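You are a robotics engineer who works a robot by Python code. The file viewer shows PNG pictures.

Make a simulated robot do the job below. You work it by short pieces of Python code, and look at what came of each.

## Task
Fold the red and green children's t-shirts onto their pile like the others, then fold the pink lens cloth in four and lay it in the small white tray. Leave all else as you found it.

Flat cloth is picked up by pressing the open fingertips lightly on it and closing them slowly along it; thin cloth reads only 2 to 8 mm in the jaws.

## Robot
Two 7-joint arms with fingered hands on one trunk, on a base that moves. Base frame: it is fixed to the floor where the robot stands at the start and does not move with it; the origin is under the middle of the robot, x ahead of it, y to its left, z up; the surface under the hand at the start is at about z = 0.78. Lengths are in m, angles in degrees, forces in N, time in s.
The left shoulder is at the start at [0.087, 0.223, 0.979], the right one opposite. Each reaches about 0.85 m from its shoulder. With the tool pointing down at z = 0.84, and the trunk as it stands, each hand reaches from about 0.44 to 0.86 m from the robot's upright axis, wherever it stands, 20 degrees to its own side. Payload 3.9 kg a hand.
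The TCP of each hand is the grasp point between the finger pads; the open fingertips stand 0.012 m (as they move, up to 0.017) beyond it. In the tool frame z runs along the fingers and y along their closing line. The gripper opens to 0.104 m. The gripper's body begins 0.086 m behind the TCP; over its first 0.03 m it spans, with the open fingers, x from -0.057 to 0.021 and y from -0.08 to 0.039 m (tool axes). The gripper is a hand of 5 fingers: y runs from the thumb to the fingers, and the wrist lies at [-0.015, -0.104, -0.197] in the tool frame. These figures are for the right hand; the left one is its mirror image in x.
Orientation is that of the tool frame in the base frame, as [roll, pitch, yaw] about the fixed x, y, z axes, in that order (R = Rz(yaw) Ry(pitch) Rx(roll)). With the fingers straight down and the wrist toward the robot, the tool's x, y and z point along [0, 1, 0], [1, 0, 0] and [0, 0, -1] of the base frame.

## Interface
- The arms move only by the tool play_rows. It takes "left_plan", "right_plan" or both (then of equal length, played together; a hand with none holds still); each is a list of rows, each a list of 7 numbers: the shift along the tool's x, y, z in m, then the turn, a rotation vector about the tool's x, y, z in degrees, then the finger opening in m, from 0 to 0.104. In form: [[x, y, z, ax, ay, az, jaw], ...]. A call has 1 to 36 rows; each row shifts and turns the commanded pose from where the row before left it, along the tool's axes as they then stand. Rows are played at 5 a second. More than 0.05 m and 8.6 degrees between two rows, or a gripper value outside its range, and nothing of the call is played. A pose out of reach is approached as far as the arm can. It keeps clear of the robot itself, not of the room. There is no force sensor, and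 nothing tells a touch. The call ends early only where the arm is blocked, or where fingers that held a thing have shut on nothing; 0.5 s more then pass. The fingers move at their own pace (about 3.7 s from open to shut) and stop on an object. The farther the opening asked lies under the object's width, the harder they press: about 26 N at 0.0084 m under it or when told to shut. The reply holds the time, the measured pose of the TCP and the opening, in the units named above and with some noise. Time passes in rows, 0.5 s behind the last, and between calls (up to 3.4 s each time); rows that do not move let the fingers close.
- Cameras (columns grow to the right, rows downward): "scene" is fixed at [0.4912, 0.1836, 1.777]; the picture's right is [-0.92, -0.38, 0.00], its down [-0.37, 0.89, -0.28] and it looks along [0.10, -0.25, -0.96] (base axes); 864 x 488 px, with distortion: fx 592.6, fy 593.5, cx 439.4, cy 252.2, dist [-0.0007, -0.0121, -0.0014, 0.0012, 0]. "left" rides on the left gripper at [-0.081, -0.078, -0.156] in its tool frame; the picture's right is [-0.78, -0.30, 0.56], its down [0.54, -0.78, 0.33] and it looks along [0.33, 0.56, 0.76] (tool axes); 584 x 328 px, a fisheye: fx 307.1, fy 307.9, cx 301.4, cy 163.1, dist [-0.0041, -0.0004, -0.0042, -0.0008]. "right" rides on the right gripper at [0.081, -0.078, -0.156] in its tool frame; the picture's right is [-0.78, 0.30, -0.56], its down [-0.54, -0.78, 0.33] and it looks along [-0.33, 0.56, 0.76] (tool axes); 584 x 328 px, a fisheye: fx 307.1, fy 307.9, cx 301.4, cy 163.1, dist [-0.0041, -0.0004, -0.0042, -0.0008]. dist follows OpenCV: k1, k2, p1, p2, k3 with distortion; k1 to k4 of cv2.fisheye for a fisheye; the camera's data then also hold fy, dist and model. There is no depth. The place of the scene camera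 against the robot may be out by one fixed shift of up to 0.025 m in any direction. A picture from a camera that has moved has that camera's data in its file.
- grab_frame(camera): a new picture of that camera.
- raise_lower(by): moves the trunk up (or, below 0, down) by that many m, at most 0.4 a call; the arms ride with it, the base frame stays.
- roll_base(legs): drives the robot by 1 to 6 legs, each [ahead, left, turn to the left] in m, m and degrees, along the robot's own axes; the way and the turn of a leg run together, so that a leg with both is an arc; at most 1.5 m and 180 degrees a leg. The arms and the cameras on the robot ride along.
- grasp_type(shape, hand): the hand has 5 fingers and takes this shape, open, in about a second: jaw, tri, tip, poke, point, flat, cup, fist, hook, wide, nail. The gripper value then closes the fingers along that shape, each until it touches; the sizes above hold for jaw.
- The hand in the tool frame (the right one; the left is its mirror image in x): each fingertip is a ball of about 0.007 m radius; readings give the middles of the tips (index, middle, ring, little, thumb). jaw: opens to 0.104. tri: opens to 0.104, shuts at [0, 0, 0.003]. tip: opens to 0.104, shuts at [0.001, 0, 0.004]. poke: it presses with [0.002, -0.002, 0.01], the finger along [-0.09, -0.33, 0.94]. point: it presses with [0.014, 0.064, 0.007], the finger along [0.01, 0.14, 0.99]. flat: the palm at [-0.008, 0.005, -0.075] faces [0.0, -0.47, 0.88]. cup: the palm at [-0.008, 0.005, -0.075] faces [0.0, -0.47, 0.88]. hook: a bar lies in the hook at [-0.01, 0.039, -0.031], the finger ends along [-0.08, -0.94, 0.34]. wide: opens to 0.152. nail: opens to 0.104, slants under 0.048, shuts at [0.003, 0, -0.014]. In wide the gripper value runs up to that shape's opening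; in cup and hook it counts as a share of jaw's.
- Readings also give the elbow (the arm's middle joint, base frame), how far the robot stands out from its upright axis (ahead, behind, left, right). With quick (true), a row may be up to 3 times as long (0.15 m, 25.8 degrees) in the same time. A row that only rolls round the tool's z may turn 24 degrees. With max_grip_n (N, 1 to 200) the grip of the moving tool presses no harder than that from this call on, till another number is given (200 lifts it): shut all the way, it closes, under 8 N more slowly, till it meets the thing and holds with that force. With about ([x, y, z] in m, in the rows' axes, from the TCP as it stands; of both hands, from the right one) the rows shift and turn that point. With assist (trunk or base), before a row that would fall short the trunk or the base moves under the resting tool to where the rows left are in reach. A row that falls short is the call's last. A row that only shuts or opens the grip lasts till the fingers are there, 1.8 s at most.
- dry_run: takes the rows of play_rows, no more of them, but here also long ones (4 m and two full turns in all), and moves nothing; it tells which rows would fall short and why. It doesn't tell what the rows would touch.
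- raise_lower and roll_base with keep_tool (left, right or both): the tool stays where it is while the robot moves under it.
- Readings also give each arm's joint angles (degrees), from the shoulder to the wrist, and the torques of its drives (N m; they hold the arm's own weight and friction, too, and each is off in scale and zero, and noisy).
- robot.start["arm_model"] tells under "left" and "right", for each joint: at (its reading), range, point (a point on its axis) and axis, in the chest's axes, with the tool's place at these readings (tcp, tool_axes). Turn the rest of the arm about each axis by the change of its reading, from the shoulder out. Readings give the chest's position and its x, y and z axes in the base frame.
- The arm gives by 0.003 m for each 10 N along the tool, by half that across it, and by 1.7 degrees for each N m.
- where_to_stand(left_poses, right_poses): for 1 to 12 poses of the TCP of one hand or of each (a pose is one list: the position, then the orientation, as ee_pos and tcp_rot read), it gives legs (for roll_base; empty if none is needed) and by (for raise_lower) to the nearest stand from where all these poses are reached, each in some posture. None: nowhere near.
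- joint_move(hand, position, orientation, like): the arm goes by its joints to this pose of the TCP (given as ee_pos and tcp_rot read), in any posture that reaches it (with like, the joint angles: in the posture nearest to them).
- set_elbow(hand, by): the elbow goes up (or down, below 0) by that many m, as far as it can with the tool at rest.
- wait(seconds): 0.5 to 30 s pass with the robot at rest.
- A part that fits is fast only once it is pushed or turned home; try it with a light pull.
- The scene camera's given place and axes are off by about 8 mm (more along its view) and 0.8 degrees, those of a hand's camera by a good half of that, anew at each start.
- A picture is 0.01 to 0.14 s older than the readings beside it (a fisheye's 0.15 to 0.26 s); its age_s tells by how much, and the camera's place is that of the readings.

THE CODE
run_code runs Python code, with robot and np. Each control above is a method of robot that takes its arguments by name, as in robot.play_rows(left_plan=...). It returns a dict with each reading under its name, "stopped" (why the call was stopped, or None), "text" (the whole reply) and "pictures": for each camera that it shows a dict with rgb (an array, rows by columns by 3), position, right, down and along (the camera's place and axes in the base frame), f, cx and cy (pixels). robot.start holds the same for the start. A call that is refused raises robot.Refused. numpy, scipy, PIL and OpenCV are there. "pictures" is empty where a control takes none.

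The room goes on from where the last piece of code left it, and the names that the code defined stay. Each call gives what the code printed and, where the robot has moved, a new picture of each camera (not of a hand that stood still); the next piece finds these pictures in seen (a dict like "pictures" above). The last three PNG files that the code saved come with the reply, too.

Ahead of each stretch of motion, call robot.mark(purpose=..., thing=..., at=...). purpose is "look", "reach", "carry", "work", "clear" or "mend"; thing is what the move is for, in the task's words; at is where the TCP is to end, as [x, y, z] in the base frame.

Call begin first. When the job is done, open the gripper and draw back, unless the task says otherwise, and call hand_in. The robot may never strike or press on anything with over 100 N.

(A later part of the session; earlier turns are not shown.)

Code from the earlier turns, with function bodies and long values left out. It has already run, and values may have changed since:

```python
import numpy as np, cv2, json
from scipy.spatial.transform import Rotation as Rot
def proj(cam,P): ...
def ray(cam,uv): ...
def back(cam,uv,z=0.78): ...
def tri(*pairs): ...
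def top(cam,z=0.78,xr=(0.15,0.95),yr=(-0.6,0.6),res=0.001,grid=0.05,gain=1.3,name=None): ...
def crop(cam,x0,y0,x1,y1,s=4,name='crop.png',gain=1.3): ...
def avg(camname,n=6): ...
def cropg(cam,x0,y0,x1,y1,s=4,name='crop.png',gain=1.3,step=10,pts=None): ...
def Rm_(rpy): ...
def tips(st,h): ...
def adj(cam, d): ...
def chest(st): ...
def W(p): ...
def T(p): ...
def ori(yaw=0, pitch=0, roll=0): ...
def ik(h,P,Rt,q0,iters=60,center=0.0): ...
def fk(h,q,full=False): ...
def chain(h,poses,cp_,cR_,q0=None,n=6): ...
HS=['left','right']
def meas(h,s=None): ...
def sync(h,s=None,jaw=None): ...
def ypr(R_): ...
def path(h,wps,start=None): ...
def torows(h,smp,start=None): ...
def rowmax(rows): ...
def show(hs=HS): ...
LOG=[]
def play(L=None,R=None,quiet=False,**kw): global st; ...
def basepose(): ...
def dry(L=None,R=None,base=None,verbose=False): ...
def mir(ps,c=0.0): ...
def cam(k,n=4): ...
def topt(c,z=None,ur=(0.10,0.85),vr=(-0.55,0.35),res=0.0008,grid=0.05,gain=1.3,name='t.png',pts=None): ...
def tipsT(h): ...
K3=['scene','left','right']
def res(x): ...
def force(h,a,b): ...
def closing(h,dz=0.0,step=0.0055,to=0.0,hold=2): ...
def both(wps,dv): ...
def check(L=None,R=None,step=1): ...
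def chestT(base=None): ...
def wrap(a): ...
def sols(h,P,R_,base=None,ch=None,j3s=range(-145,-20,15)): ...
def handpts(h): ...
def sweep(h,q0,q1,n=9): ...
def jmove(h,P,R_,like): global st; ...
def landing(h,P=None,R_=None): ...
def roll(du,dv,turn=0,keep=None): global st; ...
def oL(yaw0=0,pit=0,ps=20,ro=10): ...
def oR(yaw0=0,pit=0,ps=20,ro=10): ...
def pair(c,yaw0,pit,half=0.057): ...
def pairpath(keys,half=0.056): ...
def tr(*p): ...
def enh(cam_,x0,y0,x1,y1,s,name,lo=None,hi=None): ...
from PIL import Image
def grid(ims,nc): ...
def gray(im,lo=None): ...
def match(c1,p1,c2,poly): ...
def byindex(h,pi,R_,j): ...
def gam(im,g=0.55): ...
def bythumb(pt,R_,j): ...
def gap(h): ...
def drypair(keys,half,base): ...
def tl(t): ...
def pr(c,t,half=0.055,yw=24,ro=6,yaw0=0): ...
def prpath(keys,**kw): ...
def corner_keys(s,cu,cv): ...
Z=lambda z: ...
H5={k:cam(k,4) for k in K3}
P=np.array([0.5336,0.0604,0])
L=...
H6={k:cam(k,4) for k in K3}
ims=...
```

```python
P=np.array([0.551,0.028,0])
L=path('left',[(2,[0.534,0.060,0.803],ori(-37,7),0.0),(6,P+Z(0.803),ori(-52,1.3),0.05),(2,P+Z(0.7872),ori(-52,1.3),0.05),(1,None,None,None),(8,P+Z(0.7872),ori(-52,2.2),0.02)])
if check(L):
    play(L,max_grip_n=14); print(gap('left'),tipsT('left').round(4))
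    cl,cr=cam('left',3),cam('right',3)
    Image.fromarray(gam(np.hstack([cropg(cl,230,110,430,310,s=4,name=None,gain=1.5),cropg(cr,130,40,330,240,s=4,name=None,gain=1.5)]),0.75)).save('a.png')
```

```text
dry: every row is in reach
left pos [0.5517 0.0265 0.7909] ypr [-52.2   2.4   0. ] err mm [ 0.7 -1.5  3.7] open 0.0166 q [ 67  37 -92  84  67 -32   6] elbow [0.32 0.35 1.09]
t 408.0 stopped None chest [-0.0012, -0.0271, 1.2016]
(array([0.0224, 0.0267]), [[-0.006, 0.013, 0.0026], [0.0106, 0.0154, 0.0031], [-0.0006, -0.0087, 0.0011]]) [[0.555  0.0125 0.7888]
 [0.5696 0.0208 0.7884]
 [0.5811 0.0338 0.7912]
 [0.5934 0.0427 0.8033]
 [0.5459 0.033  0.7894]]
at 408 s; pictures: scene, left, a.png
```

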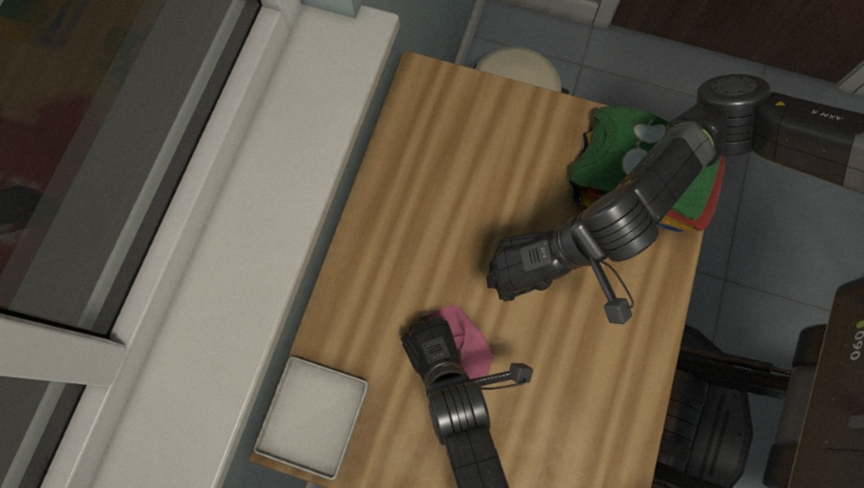

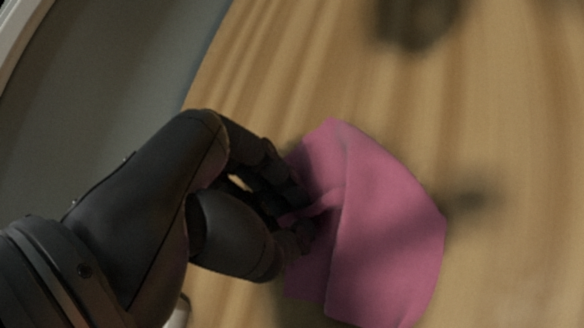

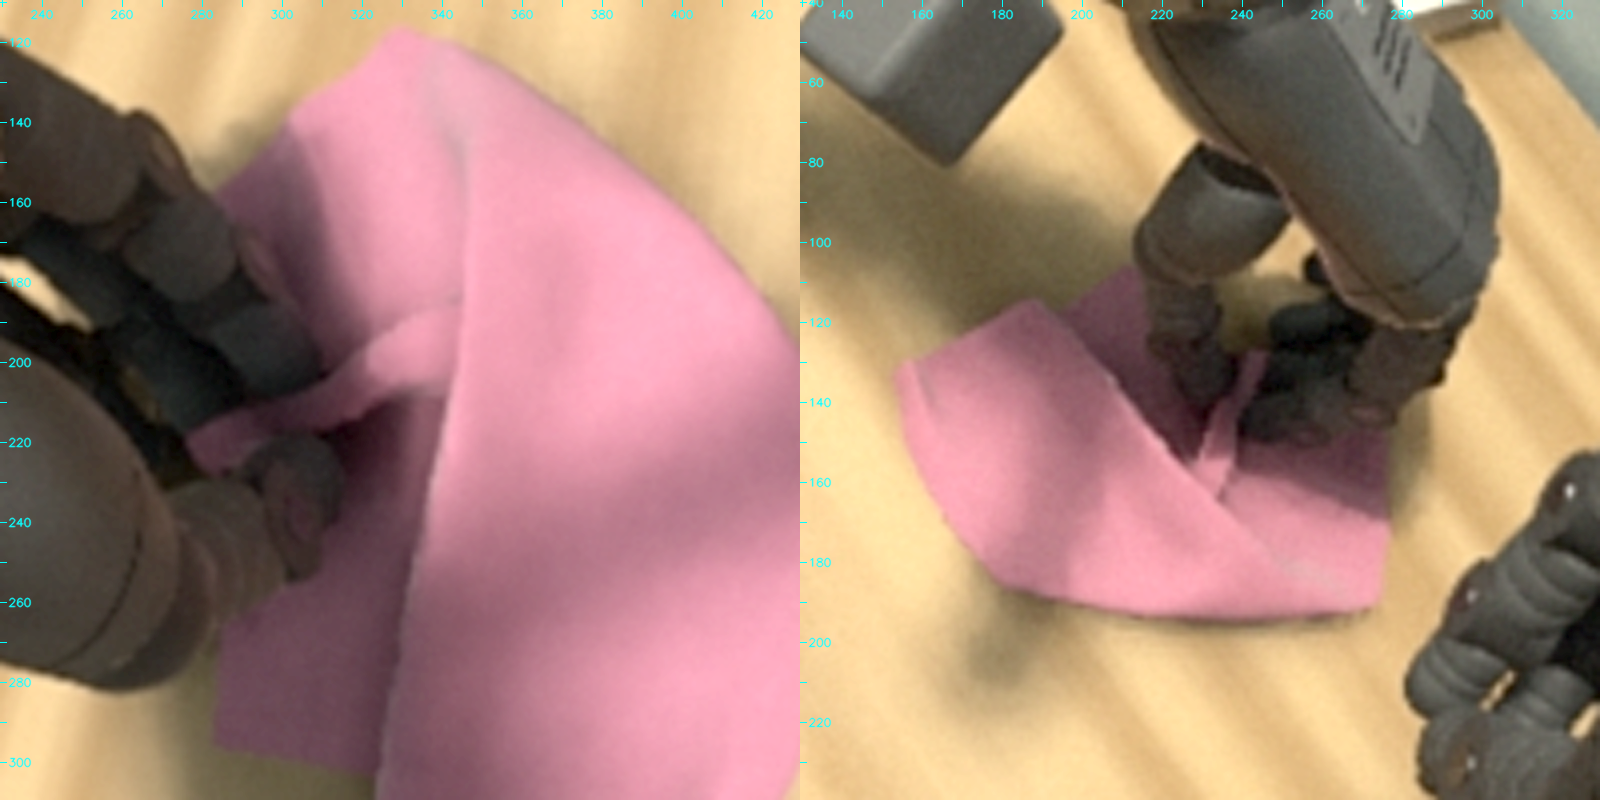

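```python
L=path('left',[(5,P+Z(0.7885),ori(-52,4),0.0),(2,None,None,0.0)])
play(L,max_grip_n=10); print(gap('left'))
robot.mark(purpose='mend',thing='pink lens cloth: lift it to fall open',at=W([0.47,0.03,0.935]).tolist())
L=path('left',[(4,[0.545,0.028,0.825],ori(-54,4),0.0),(10,[0.47,0.04,0.935],ori(-66,4),0.0)])
R=path('right',[(14,[0.45,-0.13,0.90],ori(45,18,5),0.03)])
if check(L,R):
    play(L,R,max_grip_n=10); print(gap('left'))
```

```text
left pos [0.5518 0.0274 0.7906] ypr [-51.8   3.7  -0.1] err mm [ 0.8 -0.6  2.1] open 0.0086 q [ 66  38 -92  85  66 -31   7] elbow [0.31 0.35 1.08]
t 409.6 stopped None chest [-0.001, -0.027, 1.2016]
(array([0.0136, 0.0186]), [[-0.0059, 0.008, 0.0023], [0.0115, 0.009, 0.0024], [-0.0011, -0.0046, 0.0008]])
dry: every row is in reach
left pos [0.4702 0.0399 0.9356] ypr [-65.9   4.1  -0.1] err mm [ 0.2 -0.1  0.6] open 0.0086 q [ 79  52 -88 111  81 -44  -2] elbow [0.29 0.42 1.15]
right pos [ 0.4495 -0.1291  0.8999] ypr [44.9 18.2  5. ] err mm [-0.5  0.9 -0.1] open 0.0294 q [ 41  46 -56 116  53 -43  12] elbow [ 0.16 -0.49  1.02]
t 413.7 stopped None chest [-0.0011, -0.0274, 1.2006]
(array([0.0131, 0.0178]), [[-0.0059, 0.008, 0.0023], [0.0115, 0.009, 0.0024], [-0.0007, -0.0038, 0.0001]])
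at 414 s; pictures: scene, right, left
```

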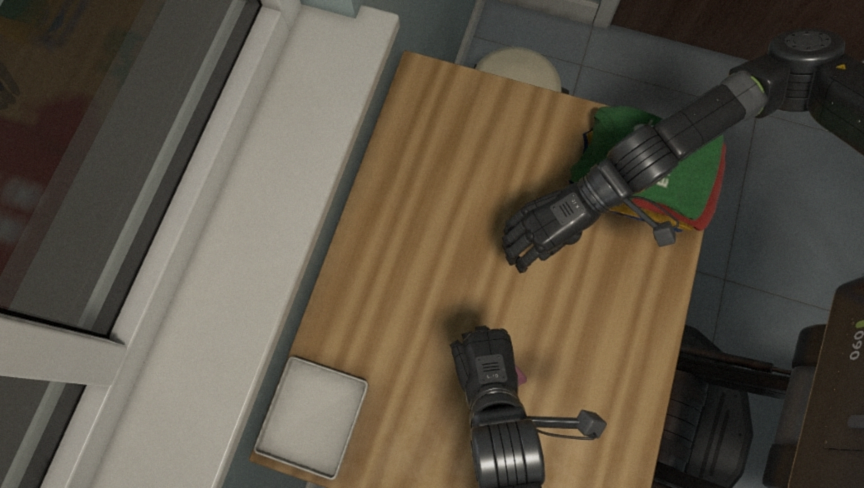

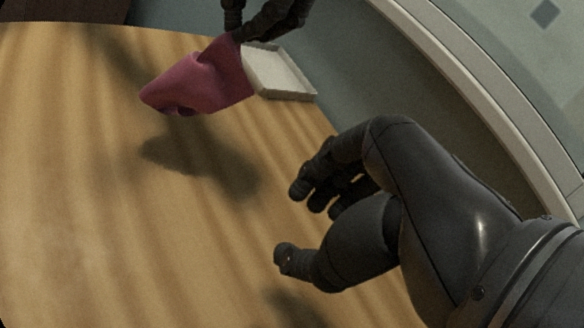

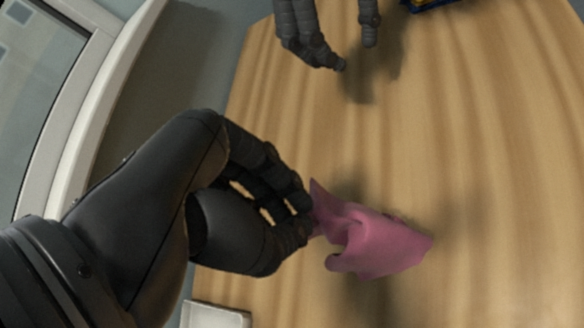

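```python
H7={k:cam(k,5) for k in ('left','right')}
Image.fromarray(gam(cropg(H7['right'],130,15,270,130,s=8,name=None,gain=1.8),0.7)).save('a.png')
Image.fromarray(gam(cropg(H7['left'],290,165,445,290,s=8,name=None,gain=1.5),0.8)).save('b.png')
```

```text
at 415 s; pictures: a.png, b.png
```

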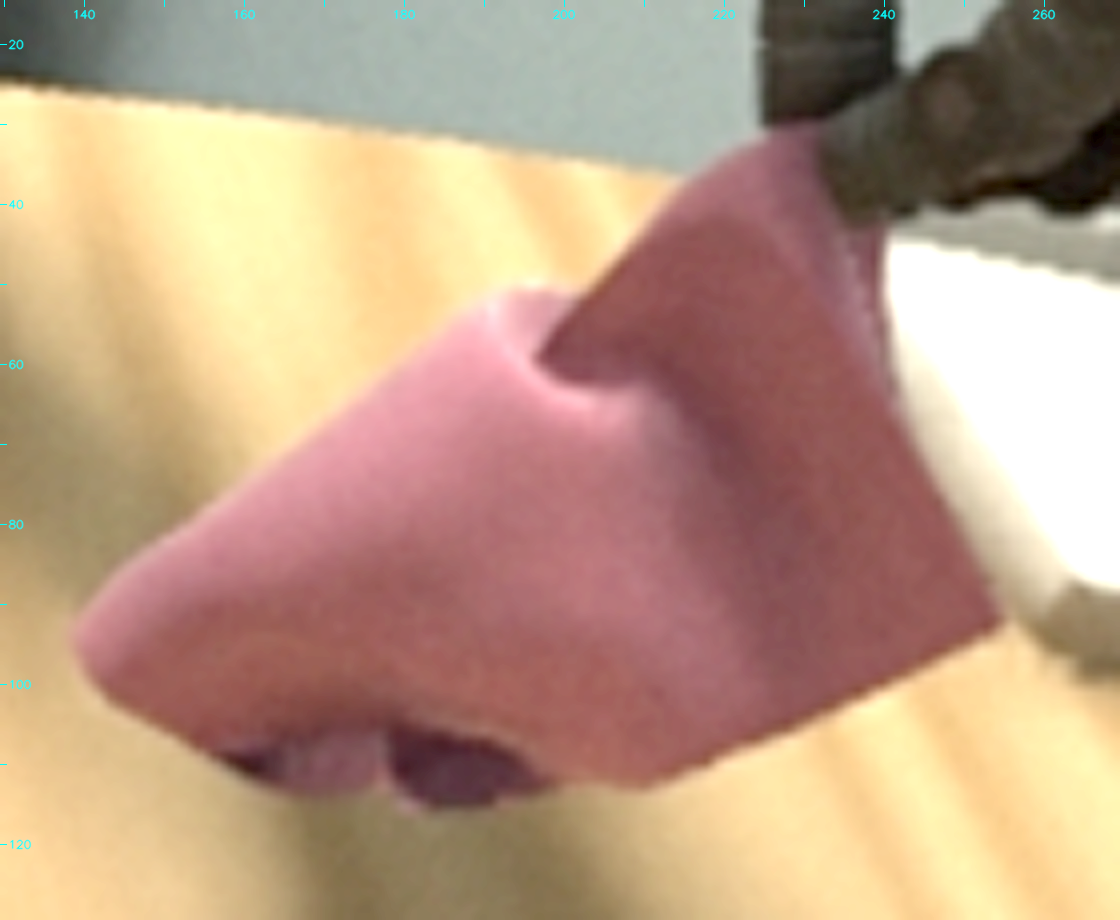

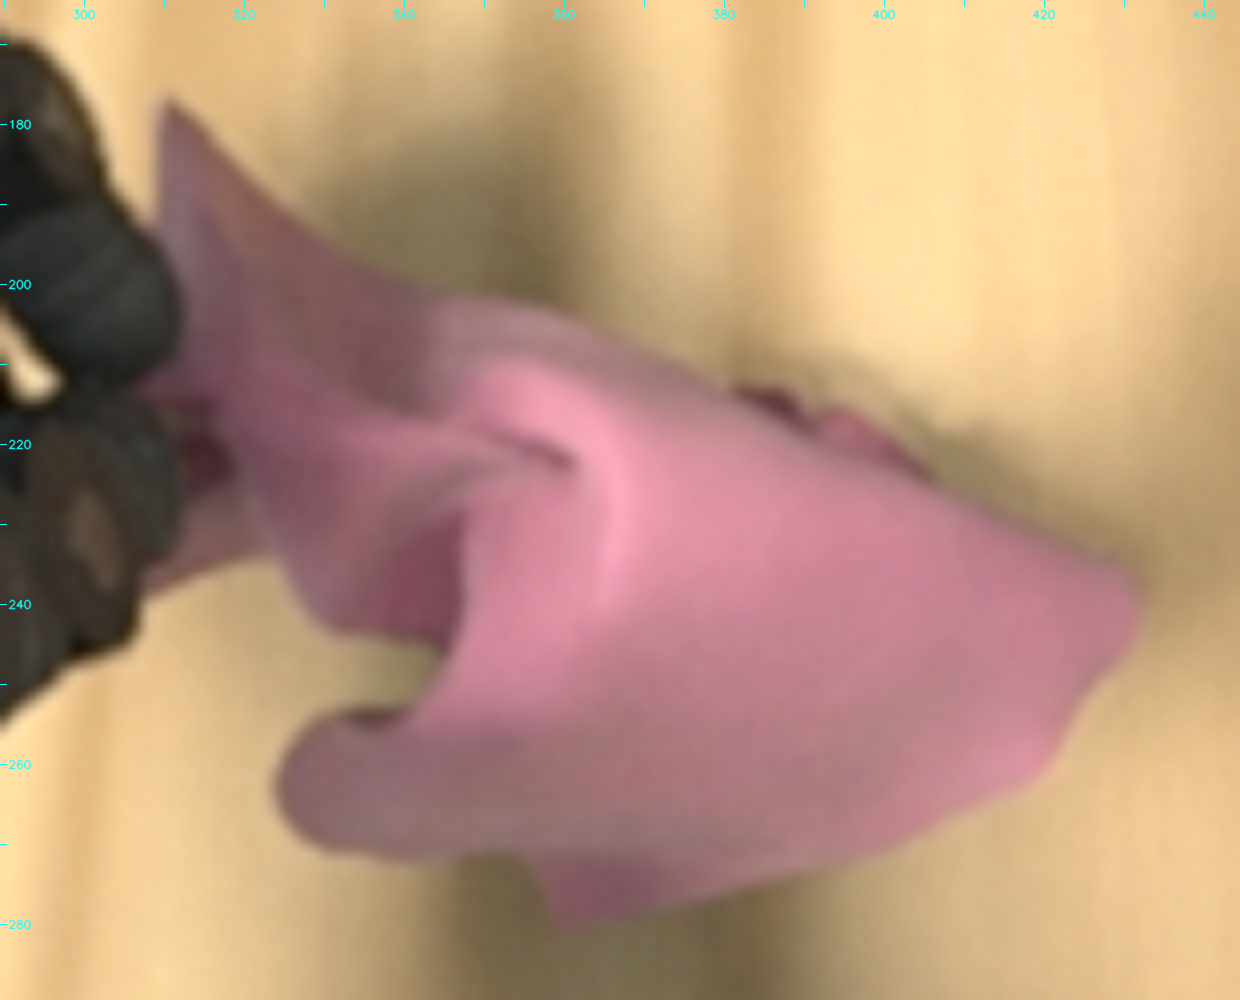

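```python
r_,l_=H7['right'],H7['left']
print(T(r_['position']).round(3),T(l_['position']).round(3))
print('A');A_=tr((r_,(254.5,92.5)),(l_,(310.5,176)))
print('tip');tr((r_,(138.5,94.5)),(l_,(432,239)))
se=[(310.5,176),(318,184),(326,192),(335,198),(345,201),(358,202.5),(372,208),(382,213)]
for p in [(245,97),(235,102),(222,108),(210,113)]: match(r_,p,l_,se)
ab=[(310.5,176),(309,185),(309,195)]
for p in [(250,83),(245,73)]: match(r_,p,l_,ab)
print(tipsT('left').round(4))
```

```text
[ 0.311 -0.166  1.034] [0.358 0.085 1.082]
A
[ 0.4852 -0.0057  0.9004] [[0.2, -0.1], [0.2, 0.1]]
tip
[0.4032 0.0418 0.8526] [[0.8, -0.0], [0.9, 0.1]]
(245, 97) [ 4.829e-01 -8.000e-04  8.902e-01] [319.7 185.7] 0.1
(235, 102) [0.4796 0.0036 0.8796] [329.8 194.5] 0.0
(222, 108) [0.472  0.0066 0.8689] [343.9 200.7] 0.2
(210, 113) [0.4622 0.0075 0.8615] [358.7 202.8] 0.2
(250, 83) [0.4848 0.005  0.9021] [309.  188.2] 0.0
(245, 73) [0.4806 0.0127 0.9069] [309. 195.] 0.8
[[0.4681 0.03   0.9339]
 [0.4844 0.0362 0.9338]
 [0.4987 0.0451 0.9361]
 [0.5123 0.0494 0.9482]
 [0.468  0.043  0.9352]]
at 415 s; pictures: none, as the robot has not moved
```

```python
def frame(y,z):
    y=np.array(y,float);y/=np.linalg.norm(y); z=np.array(z,float); z-=y*(z@y); z/=np.linalg.norm(z); return np.column_stack([np.cross(y,z),y,z])
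Rg=frame((0.94,0.28,-0.12),(-0.28,0.86,-0.42)); print(ypr(Rg))
Q=np.array([0.485,-0.006,0.9004])+0.017*Rg[:,2]
robot.mark(purpose='mend',thing='pink lens cloth free corner',at=W(Q).tolist())
R=path('right',[(11,Q-0.055*Rg[:,2],Rg,0.026),(4,Q-0.012*Rg[:,2],Rg,0.024)])
if check(None,R):
    play(None,R,max_grip_n=10)
    H8={k:cam(k,4) for k in ('left','right')}
    Image.fromarray(gam(np.hstack([cropg(H8['left'],250,110,450,310,s=4,name=None,gain=1.5),cropg(H8['right'],170,110,370,310,s=4,name=None,gain=1.8)]),0.75)).save('a.png')
```

```text
[  1.9 -16.2  64.2]
dry: every row is in reach
right pos [ 4.831e-01 -2.000e-04  8.985e-01] ypr [  2.2 -15.9  64.3] err mm [-0.3  1.5  0.2] open 0.0253 q [ 40  24 -53  88  87 -40  32] elbow [ 0.2  -0.39  0.97]
t 418.3 stopped None chest [-0.0008, -0.0267, 1.2011]
at 418 s; pictures: scene, right, a.png
```

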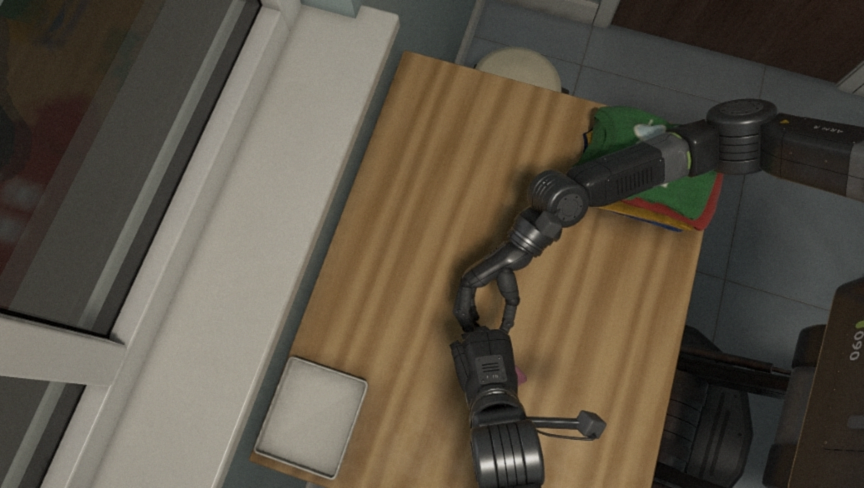

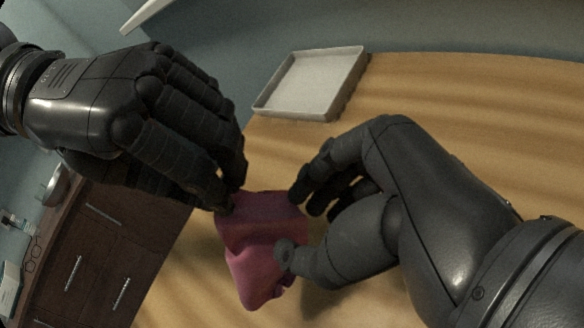

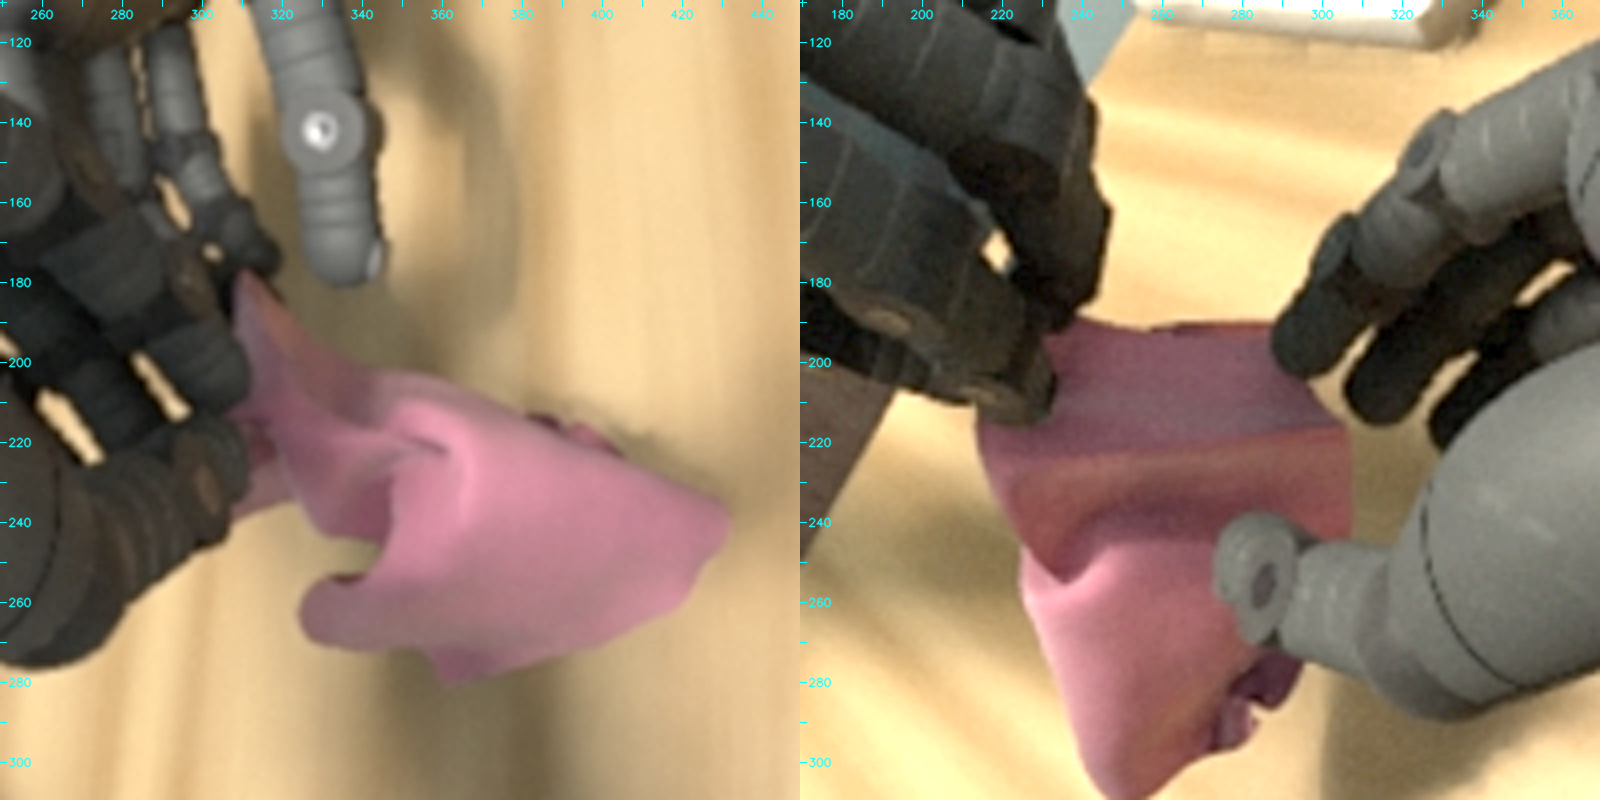

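```python
Q2=Q+0.007*Rg[:,1]+0.002*Rg[:,2]
R=path('right',[(2,Q-0.012*Rg[:,2]+0.007*Rg[:,1],Rg,0.038),(3,Q2,Rg,0.038),(7,Q2-0.003*Rg[:,1],Rg,0.0),(2,None,None,0.0)])
if check(None,R):
    play(None,R,max_grip_n=10); print(gap('right'))
    H8={k:cam(k,3) for k in ('left','right')}
    Image.fromarray(gam(np.hstack([cropg(H8['left'],250,110,450,310,s=4,name=None,gain=1.5),cropg(H8['right'],170,110,370,310,s=4,name=None,gain=1.8)]),0.75)).save('a.png')
```

```text
dry: every row is in reach
right pos [0.4828 0.0127 0.8922] ypr [  2.2 -15.9  64.3] err mm [-0.1  1.3  0.2] open 0.009 q [ 40  23 -54  86  86 -39  32] elbow [ 0.21 -0.38  0.97]
t 423.4 stopped None chest [-0.0008, -0.0267, 1.2011]
(array([0.0153, 0.0177]), [[0.0069, 0.0093, 0.003], [-0.0106, 0.0099, 0.0024], [0.0, -0.004, -0.0003]])
at 425 s; pictures: scene, right, a.png
```

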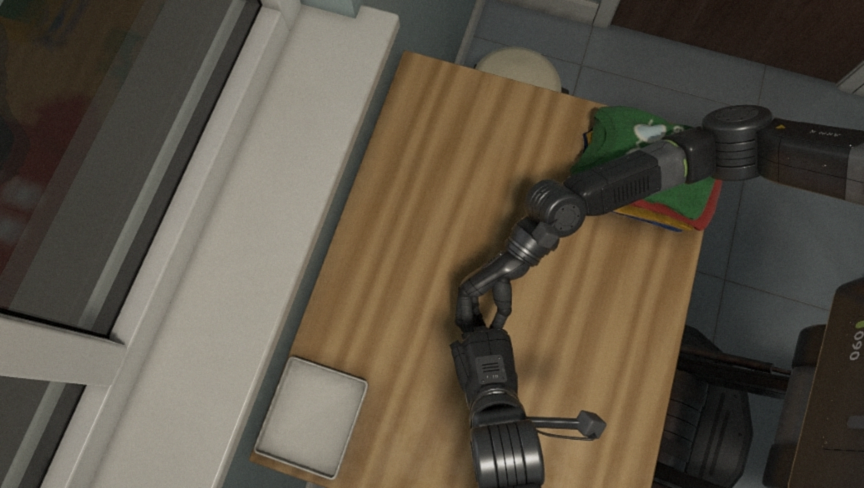

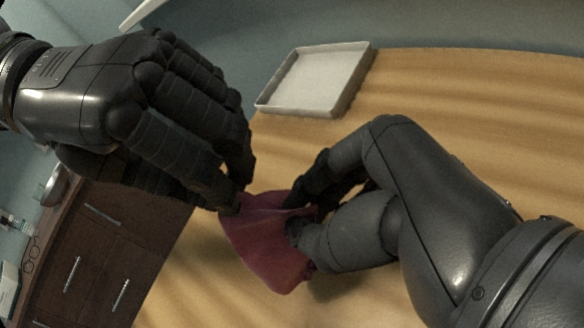

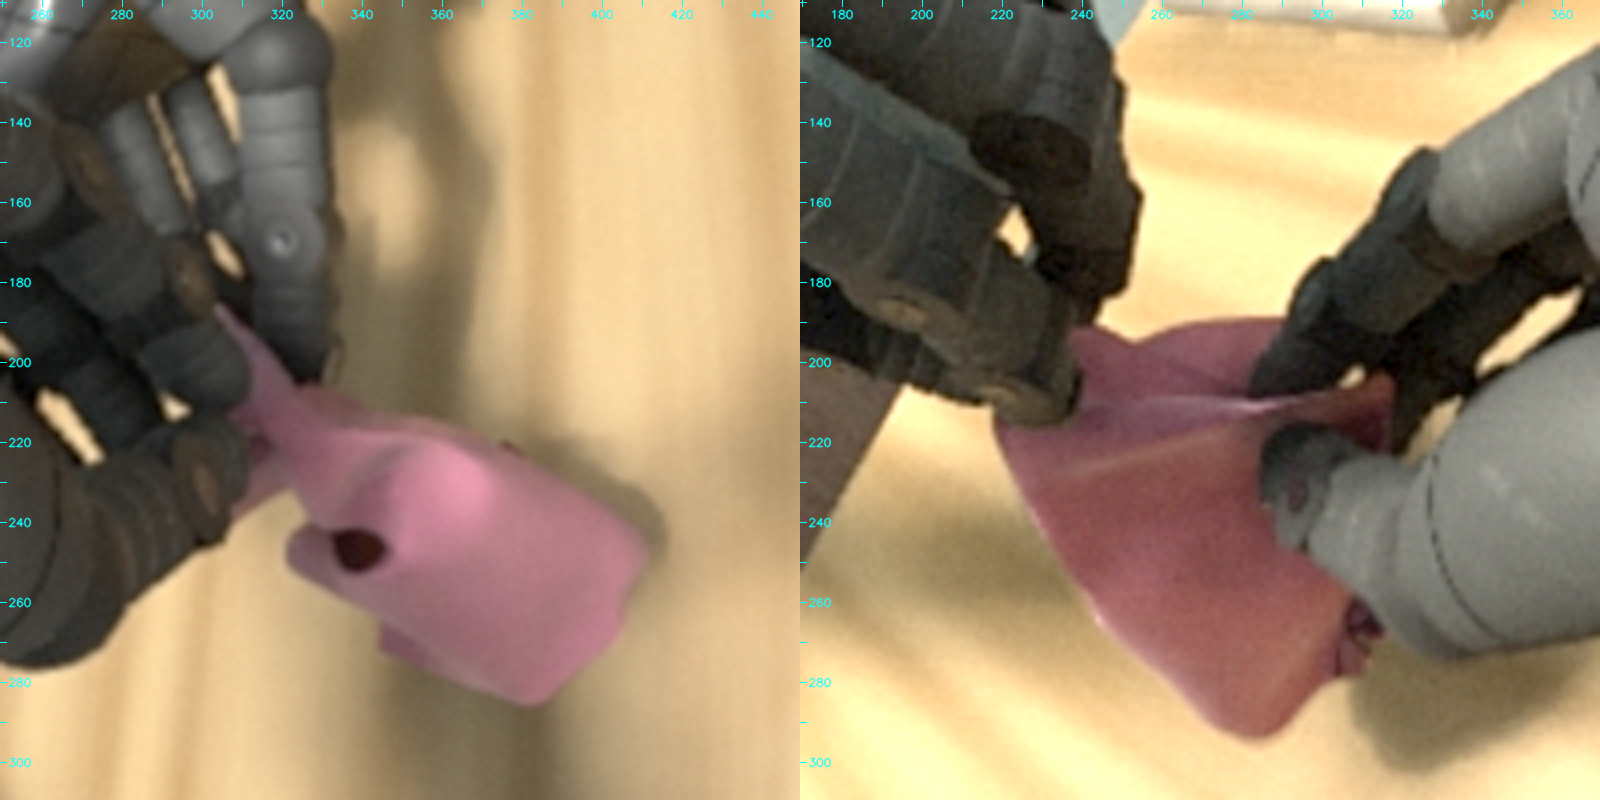

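```python
robot.mark(purpose='mend',thing='pink lens cloth: hang it from its corner',at=W([0.485,-0.01,0.975]).tolist())
L=path('left',[(4,[0.470,0.042,0.945],ori(-66,4),0.026),(3,[0.465,0.075,0.98],ori(-64,10),0.03),(9,[0.46,0.15,0.97],ori(-55,25,-8),0.03)])
R=path('right',[(5,None,None,0.0),(11,[0.485,-0.01,0.975],ori(20,0,20),0.0)])
if check(L,R):
    play(L,R,max_grip_n=10); print(gap('right'))
    H9={k:cam(k,4) for k in K3}
```

```text
dry: every row is in reach
left pos [0.4606 0.15   0.9708] ypr [-55.3  24.9  -8. ] err mm [0.6 0.  0.8] open 0.0312 q [ 65  79 -79 116 119 -22 -38] elbow [0.16 0.5  1.17]
right pos [ 0.4848 -0.0086  0.9755] ypr [20.1  0.1 19.8] err mm [-0.2  1.4  0.5] open 0.0055 q [ 64  22 -65 104  52 -70  55] elbow [ 0.29 -0.38  1.07]
t 428.8 stopped None chest [-0.0011, -0.0259, 1.2011]
(array([0.0142, 0.0149]), [[0.0068, 0.0087, 0.0042], [-0.0107, 0.0075, 0.0027], [-0.0004, -0.003, 0.0005]])
at 431 s; pictures: scene, right, left
```

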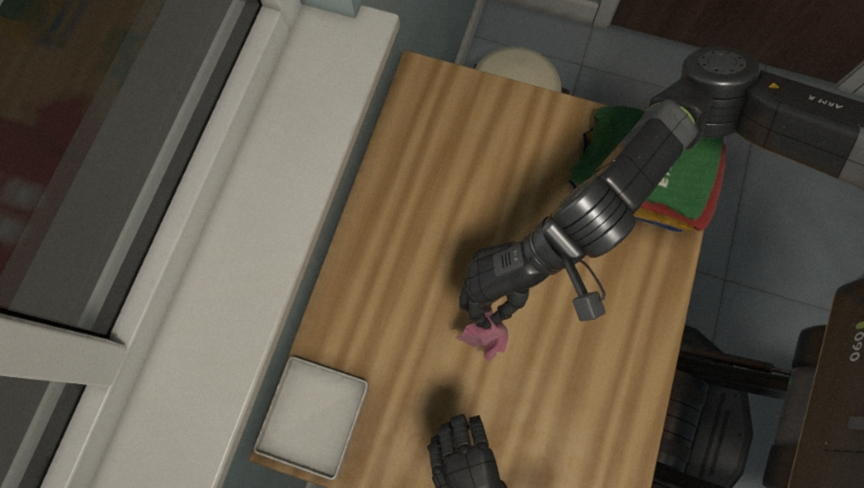

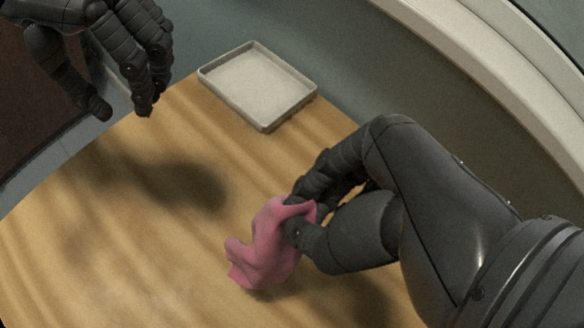

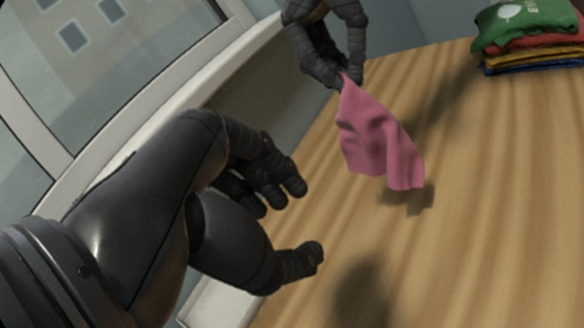

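```python
Image.fromarray(gam(cropg(H9['left'],320,60,440,205,s=8,name=None,gain=1.4),0.85)).save('a.png')
Image.fromarray(gam(cropg(H9['right'],210,180,330,300,s=8,name=None,gain=1.5),0.8)).save('b.png')
Image.fromarray(gam(cropg(H9['scene'],445,300,525,370,s=12,name=None,gain=1.5),0.8)).save('c.png')
```

```text
at 431 s; pictures: a.png, b.png, c.png
```

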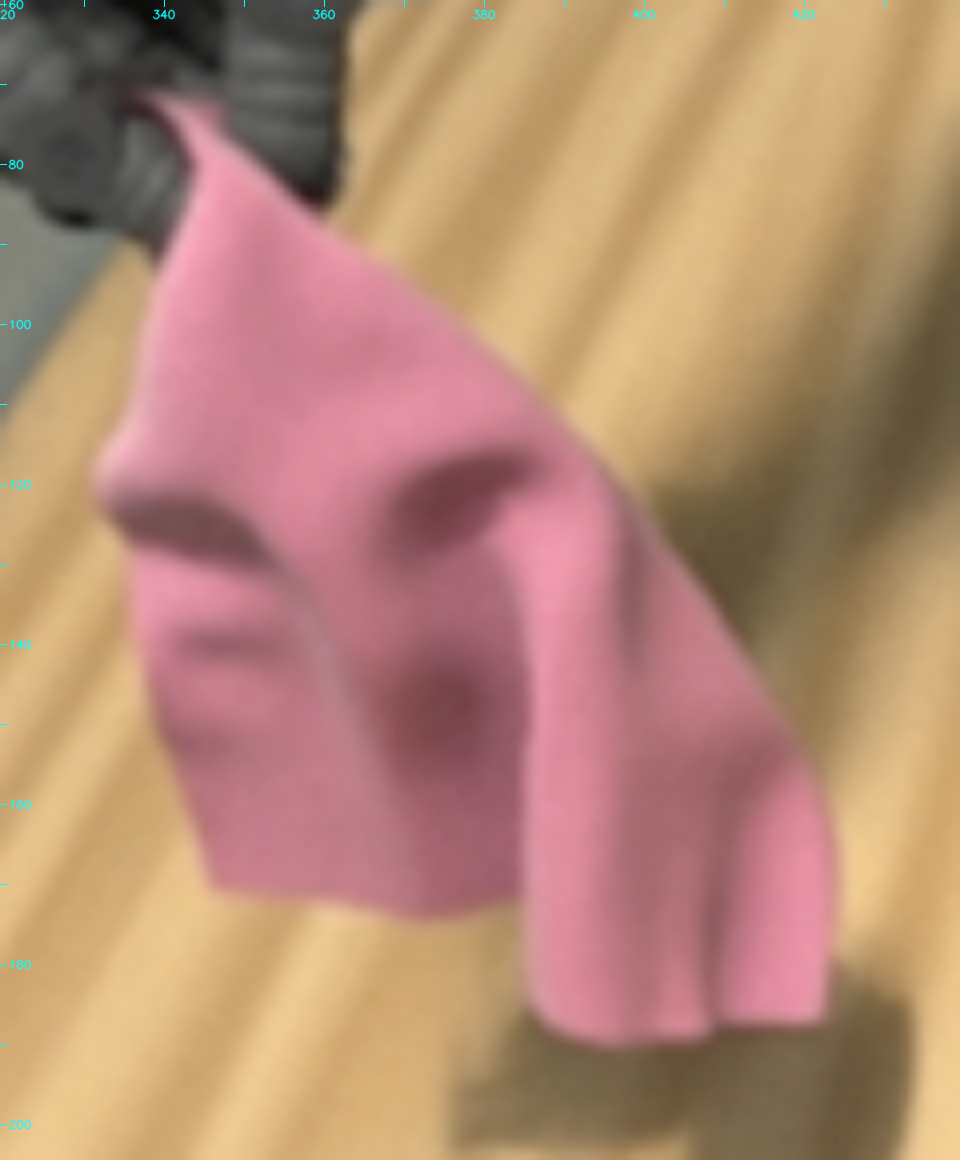

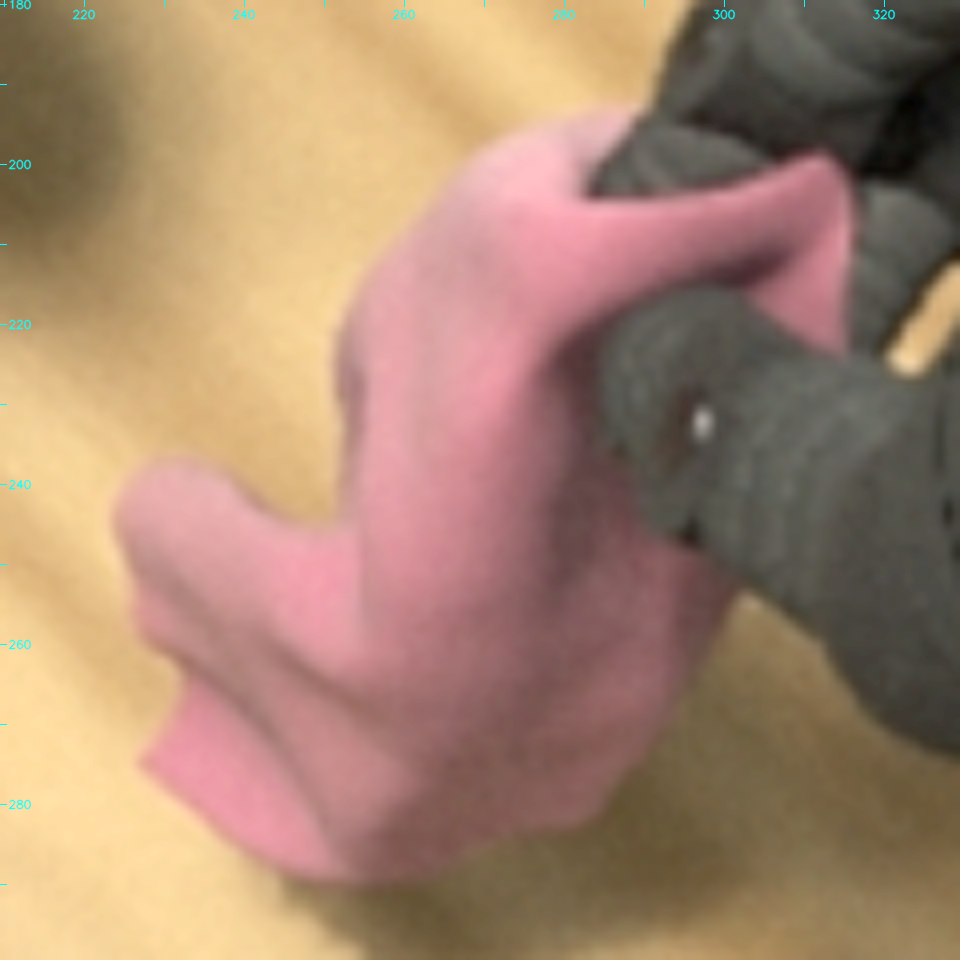

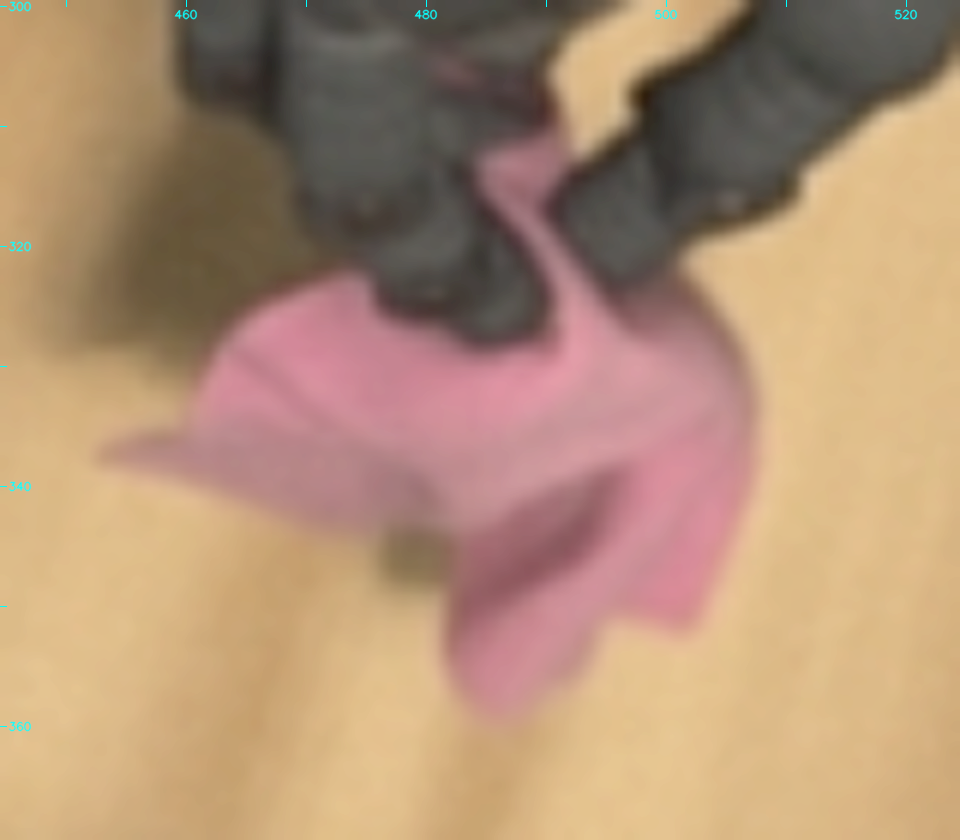

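```python
H9={k:cam(k,5) for k in K3}
l_,r_,s_=H9['left'],H9['right'],H9['scene']
Image.fromarray(gam(np.hstack([cropg(l_,320,60,440,205,s=6,name=None,gain=1.4)[:840],cropg(s_,445,300,525,370,s=12,name=None,gain=1.5)]),0.85)).save('a.png')
print('B');tr((l_,(345.5,171)),(s_,(452.5,338)))
print('C');tr((l_,(423,187.5)),(r_,(227,275)),(s_,(502,352)))
print('bulge');tr((l_,(331,120)),(s_,(463,328)))
be=[(452.5,338),(462,341),(472,344),(482,344.5)]
for p in [(356,172),(366,173.5),(375,174)]: match(l_,p,s_,be)
ae=[(452.5,338),(456,336),(460,335),(462,330),(466,326),(474,322)]
for p in [(342.5,160),(339,150),(336,140),(335,130)]: match(l_,p,s_,ae)
```

```text
B
[0.5335 0.0208 0.877 ] [[-1.0, 0.8], [0.9, -0.5]]
C
[0.4516 0.0149 0.8402] [[-1.8, 1.0], [1.6, 0.4], [1.7, 0.6]]
bulge
[0.5213 0.0111 0.943 ] [[-1.7, 1.3], [1.4, -0.8]]
(356, 172) [0.5168 0.0221 0.8774] [463.6 341.5] 0.0
(366, 173.5) [0.5059 0.0213 0.8735] [470.4 343.5] 0.3
(375, 174) [0.4964 0.0191 0.8702] [476.7 344.2] 0.0
(342.5, 160) [0.5281 0.0187 0.8939] [457.5 335.6] 0.0
(339, 150) [0.5244 0.0187 0.9091] [460. 335.] 0.0
(336, 140) [0.5239 0.0149 0.9204] [461.4 331.6] 0.0
(335, 130) [0.5217 0.0105 0.9304] [463.9 328.1] 0.3
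at 438 s; pictures: a.png
```

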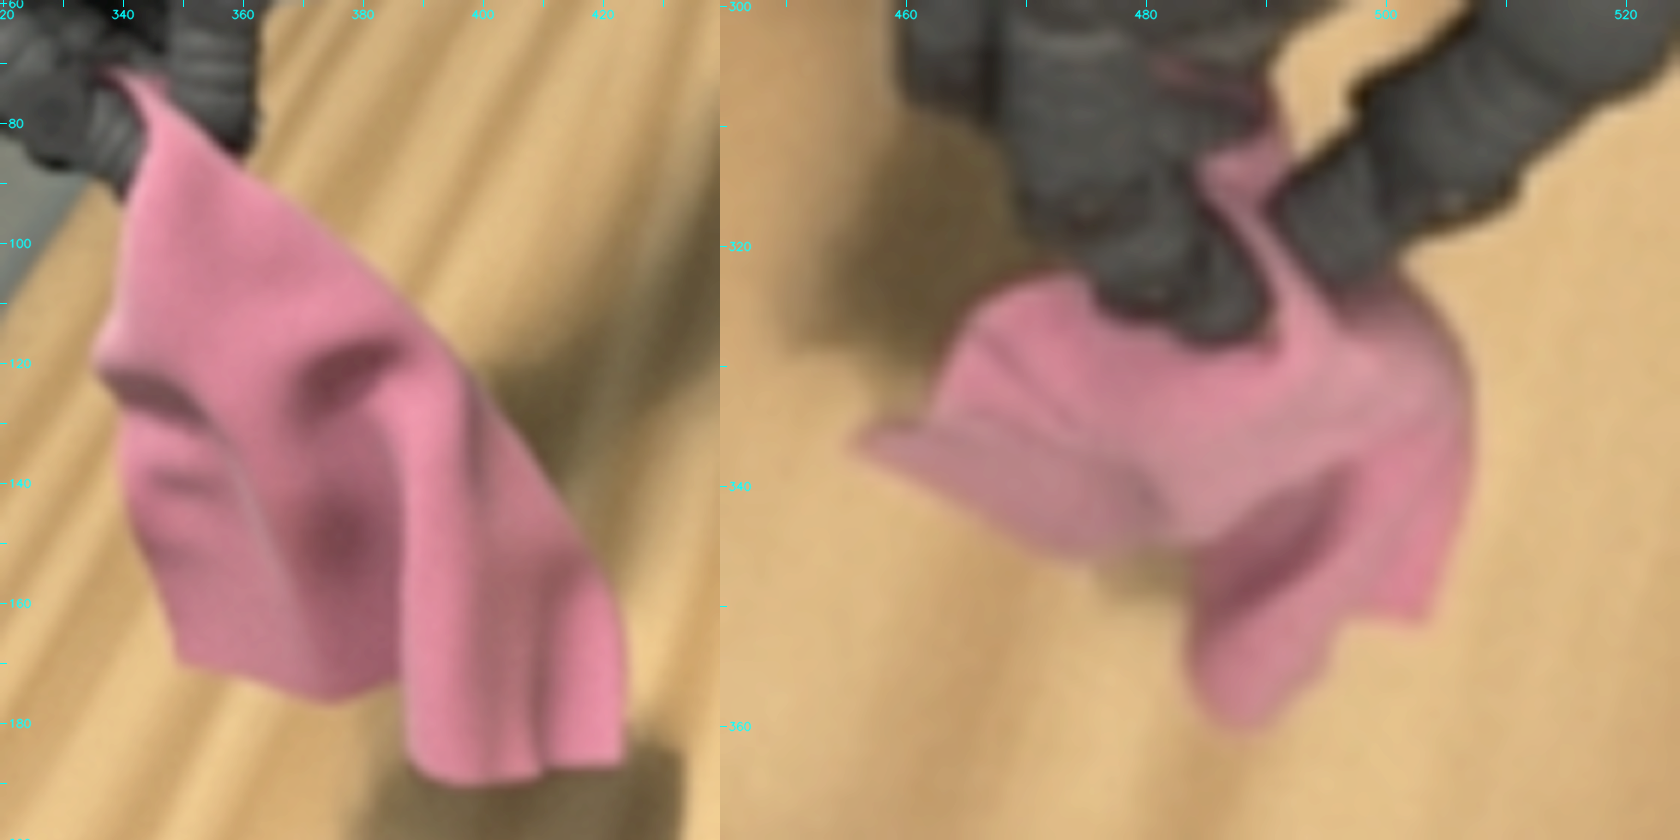

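```python
Pr=np.array([0.47,-0.02,1.0]); Rz=Rot.from_euler('z',65,degrees=True).as_matrix()
Bn=Pr+Rz@(np.array([0.531,0.020,0.877])-np.array([0.4848,-0.0086,0.9755])); nB=Rz@np.array([0,1.,0]); oB=Rz@np.array([1.,0,0])
Rl=frame(-nB,-oB+np.array([0,0,-0.15])); print(Bn.round(3),ypr(Rl))
robot.mark(purpose='reach',thing='pink lens cloth second corner',at=W(Bn).tolist())
R=path('right',[(14,Pr,ori(85,0,20),0.0)])
L=path('left',[(14,Bn+0.05*oB+Z(0.03),Rl,0.03)])
if check(L,R):
    play(L,R,max_grip_n=10); print(gap('right'))
    H10={k:cam(k,4) for k in K3}
```

```text
[0.464 0.034 0.902] [-25.   -0.  -81.5]
dry: every row is in reach
left pos [0.4852 0.0795 0.9321] ypr [-23.7  -1.4 -81.5] err mm [0.4 0.2 0.6] open 0.0312 q [ 32  50 -47  82 147 -50 -14] elbow [0.2  0.42 1.02]
right pos [ 0.4701 -0.0196  1.0002] ypr [85.  -0.  19.8] err mm [0.1 0.4 0.2] open 0.0056 q [ 73  12 -61  70 100 -86 -29] elbow [ 0.32 -0.33  1.11]
t 441.7 stopped None chest [-0.0005, -0.0258, 1.2017]
(array([0.0142, 0.0149]), [[0.0068, 0.0087, 0.0042], [-0.0107, 0.0075, 0.0027], [-0.0004, -0.003, 0.0005]])
at 444 s; pictures: scene, right, left
```

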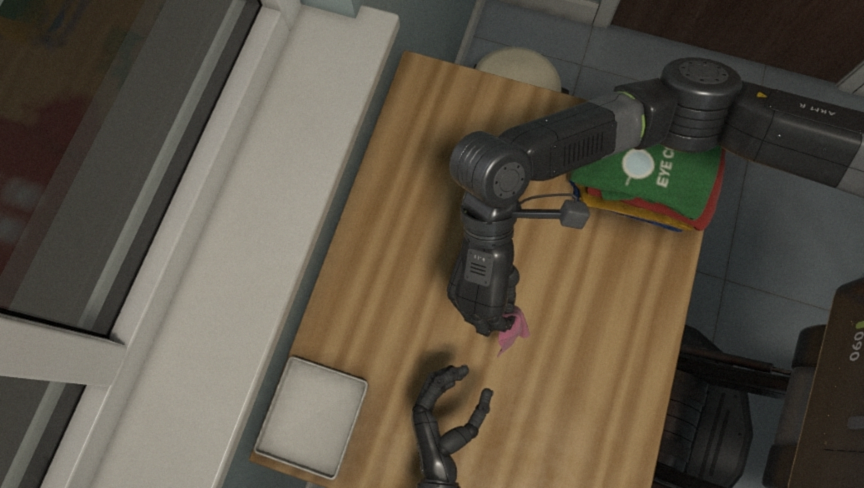

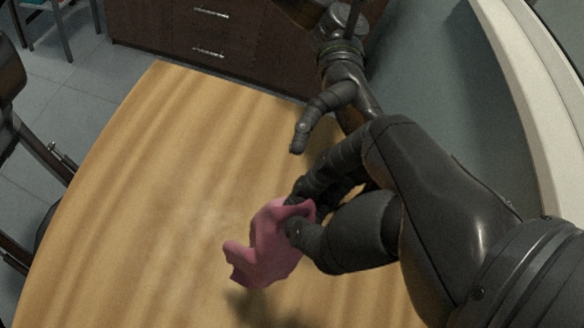

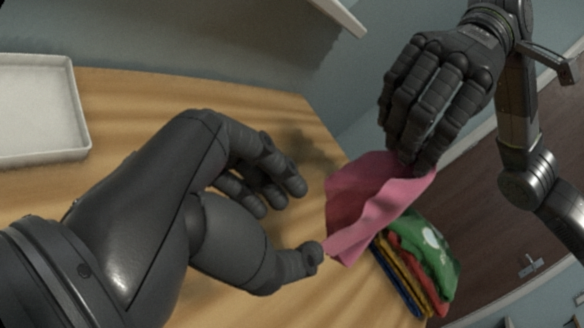

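```python
l_,s_=H10['left'],H10['scene']
Image.fromarray(gam(np.hstack([cropg(l_,300,135,450,280,s=6,name=None,gain=1.4)[:840],cropg(s_,475,295,545,365,s=12,name=None,gain=1.5)]),0.85)).save('a.png')
print('B');tr((l_,(321.5,243)),(s_,(499,355.5)))
```

```text
B
[0.4614 0.0302 0.9087] [[0.1, 0.1], [-0.1, -0.0]]
at 444 s; pictures: a.png
```

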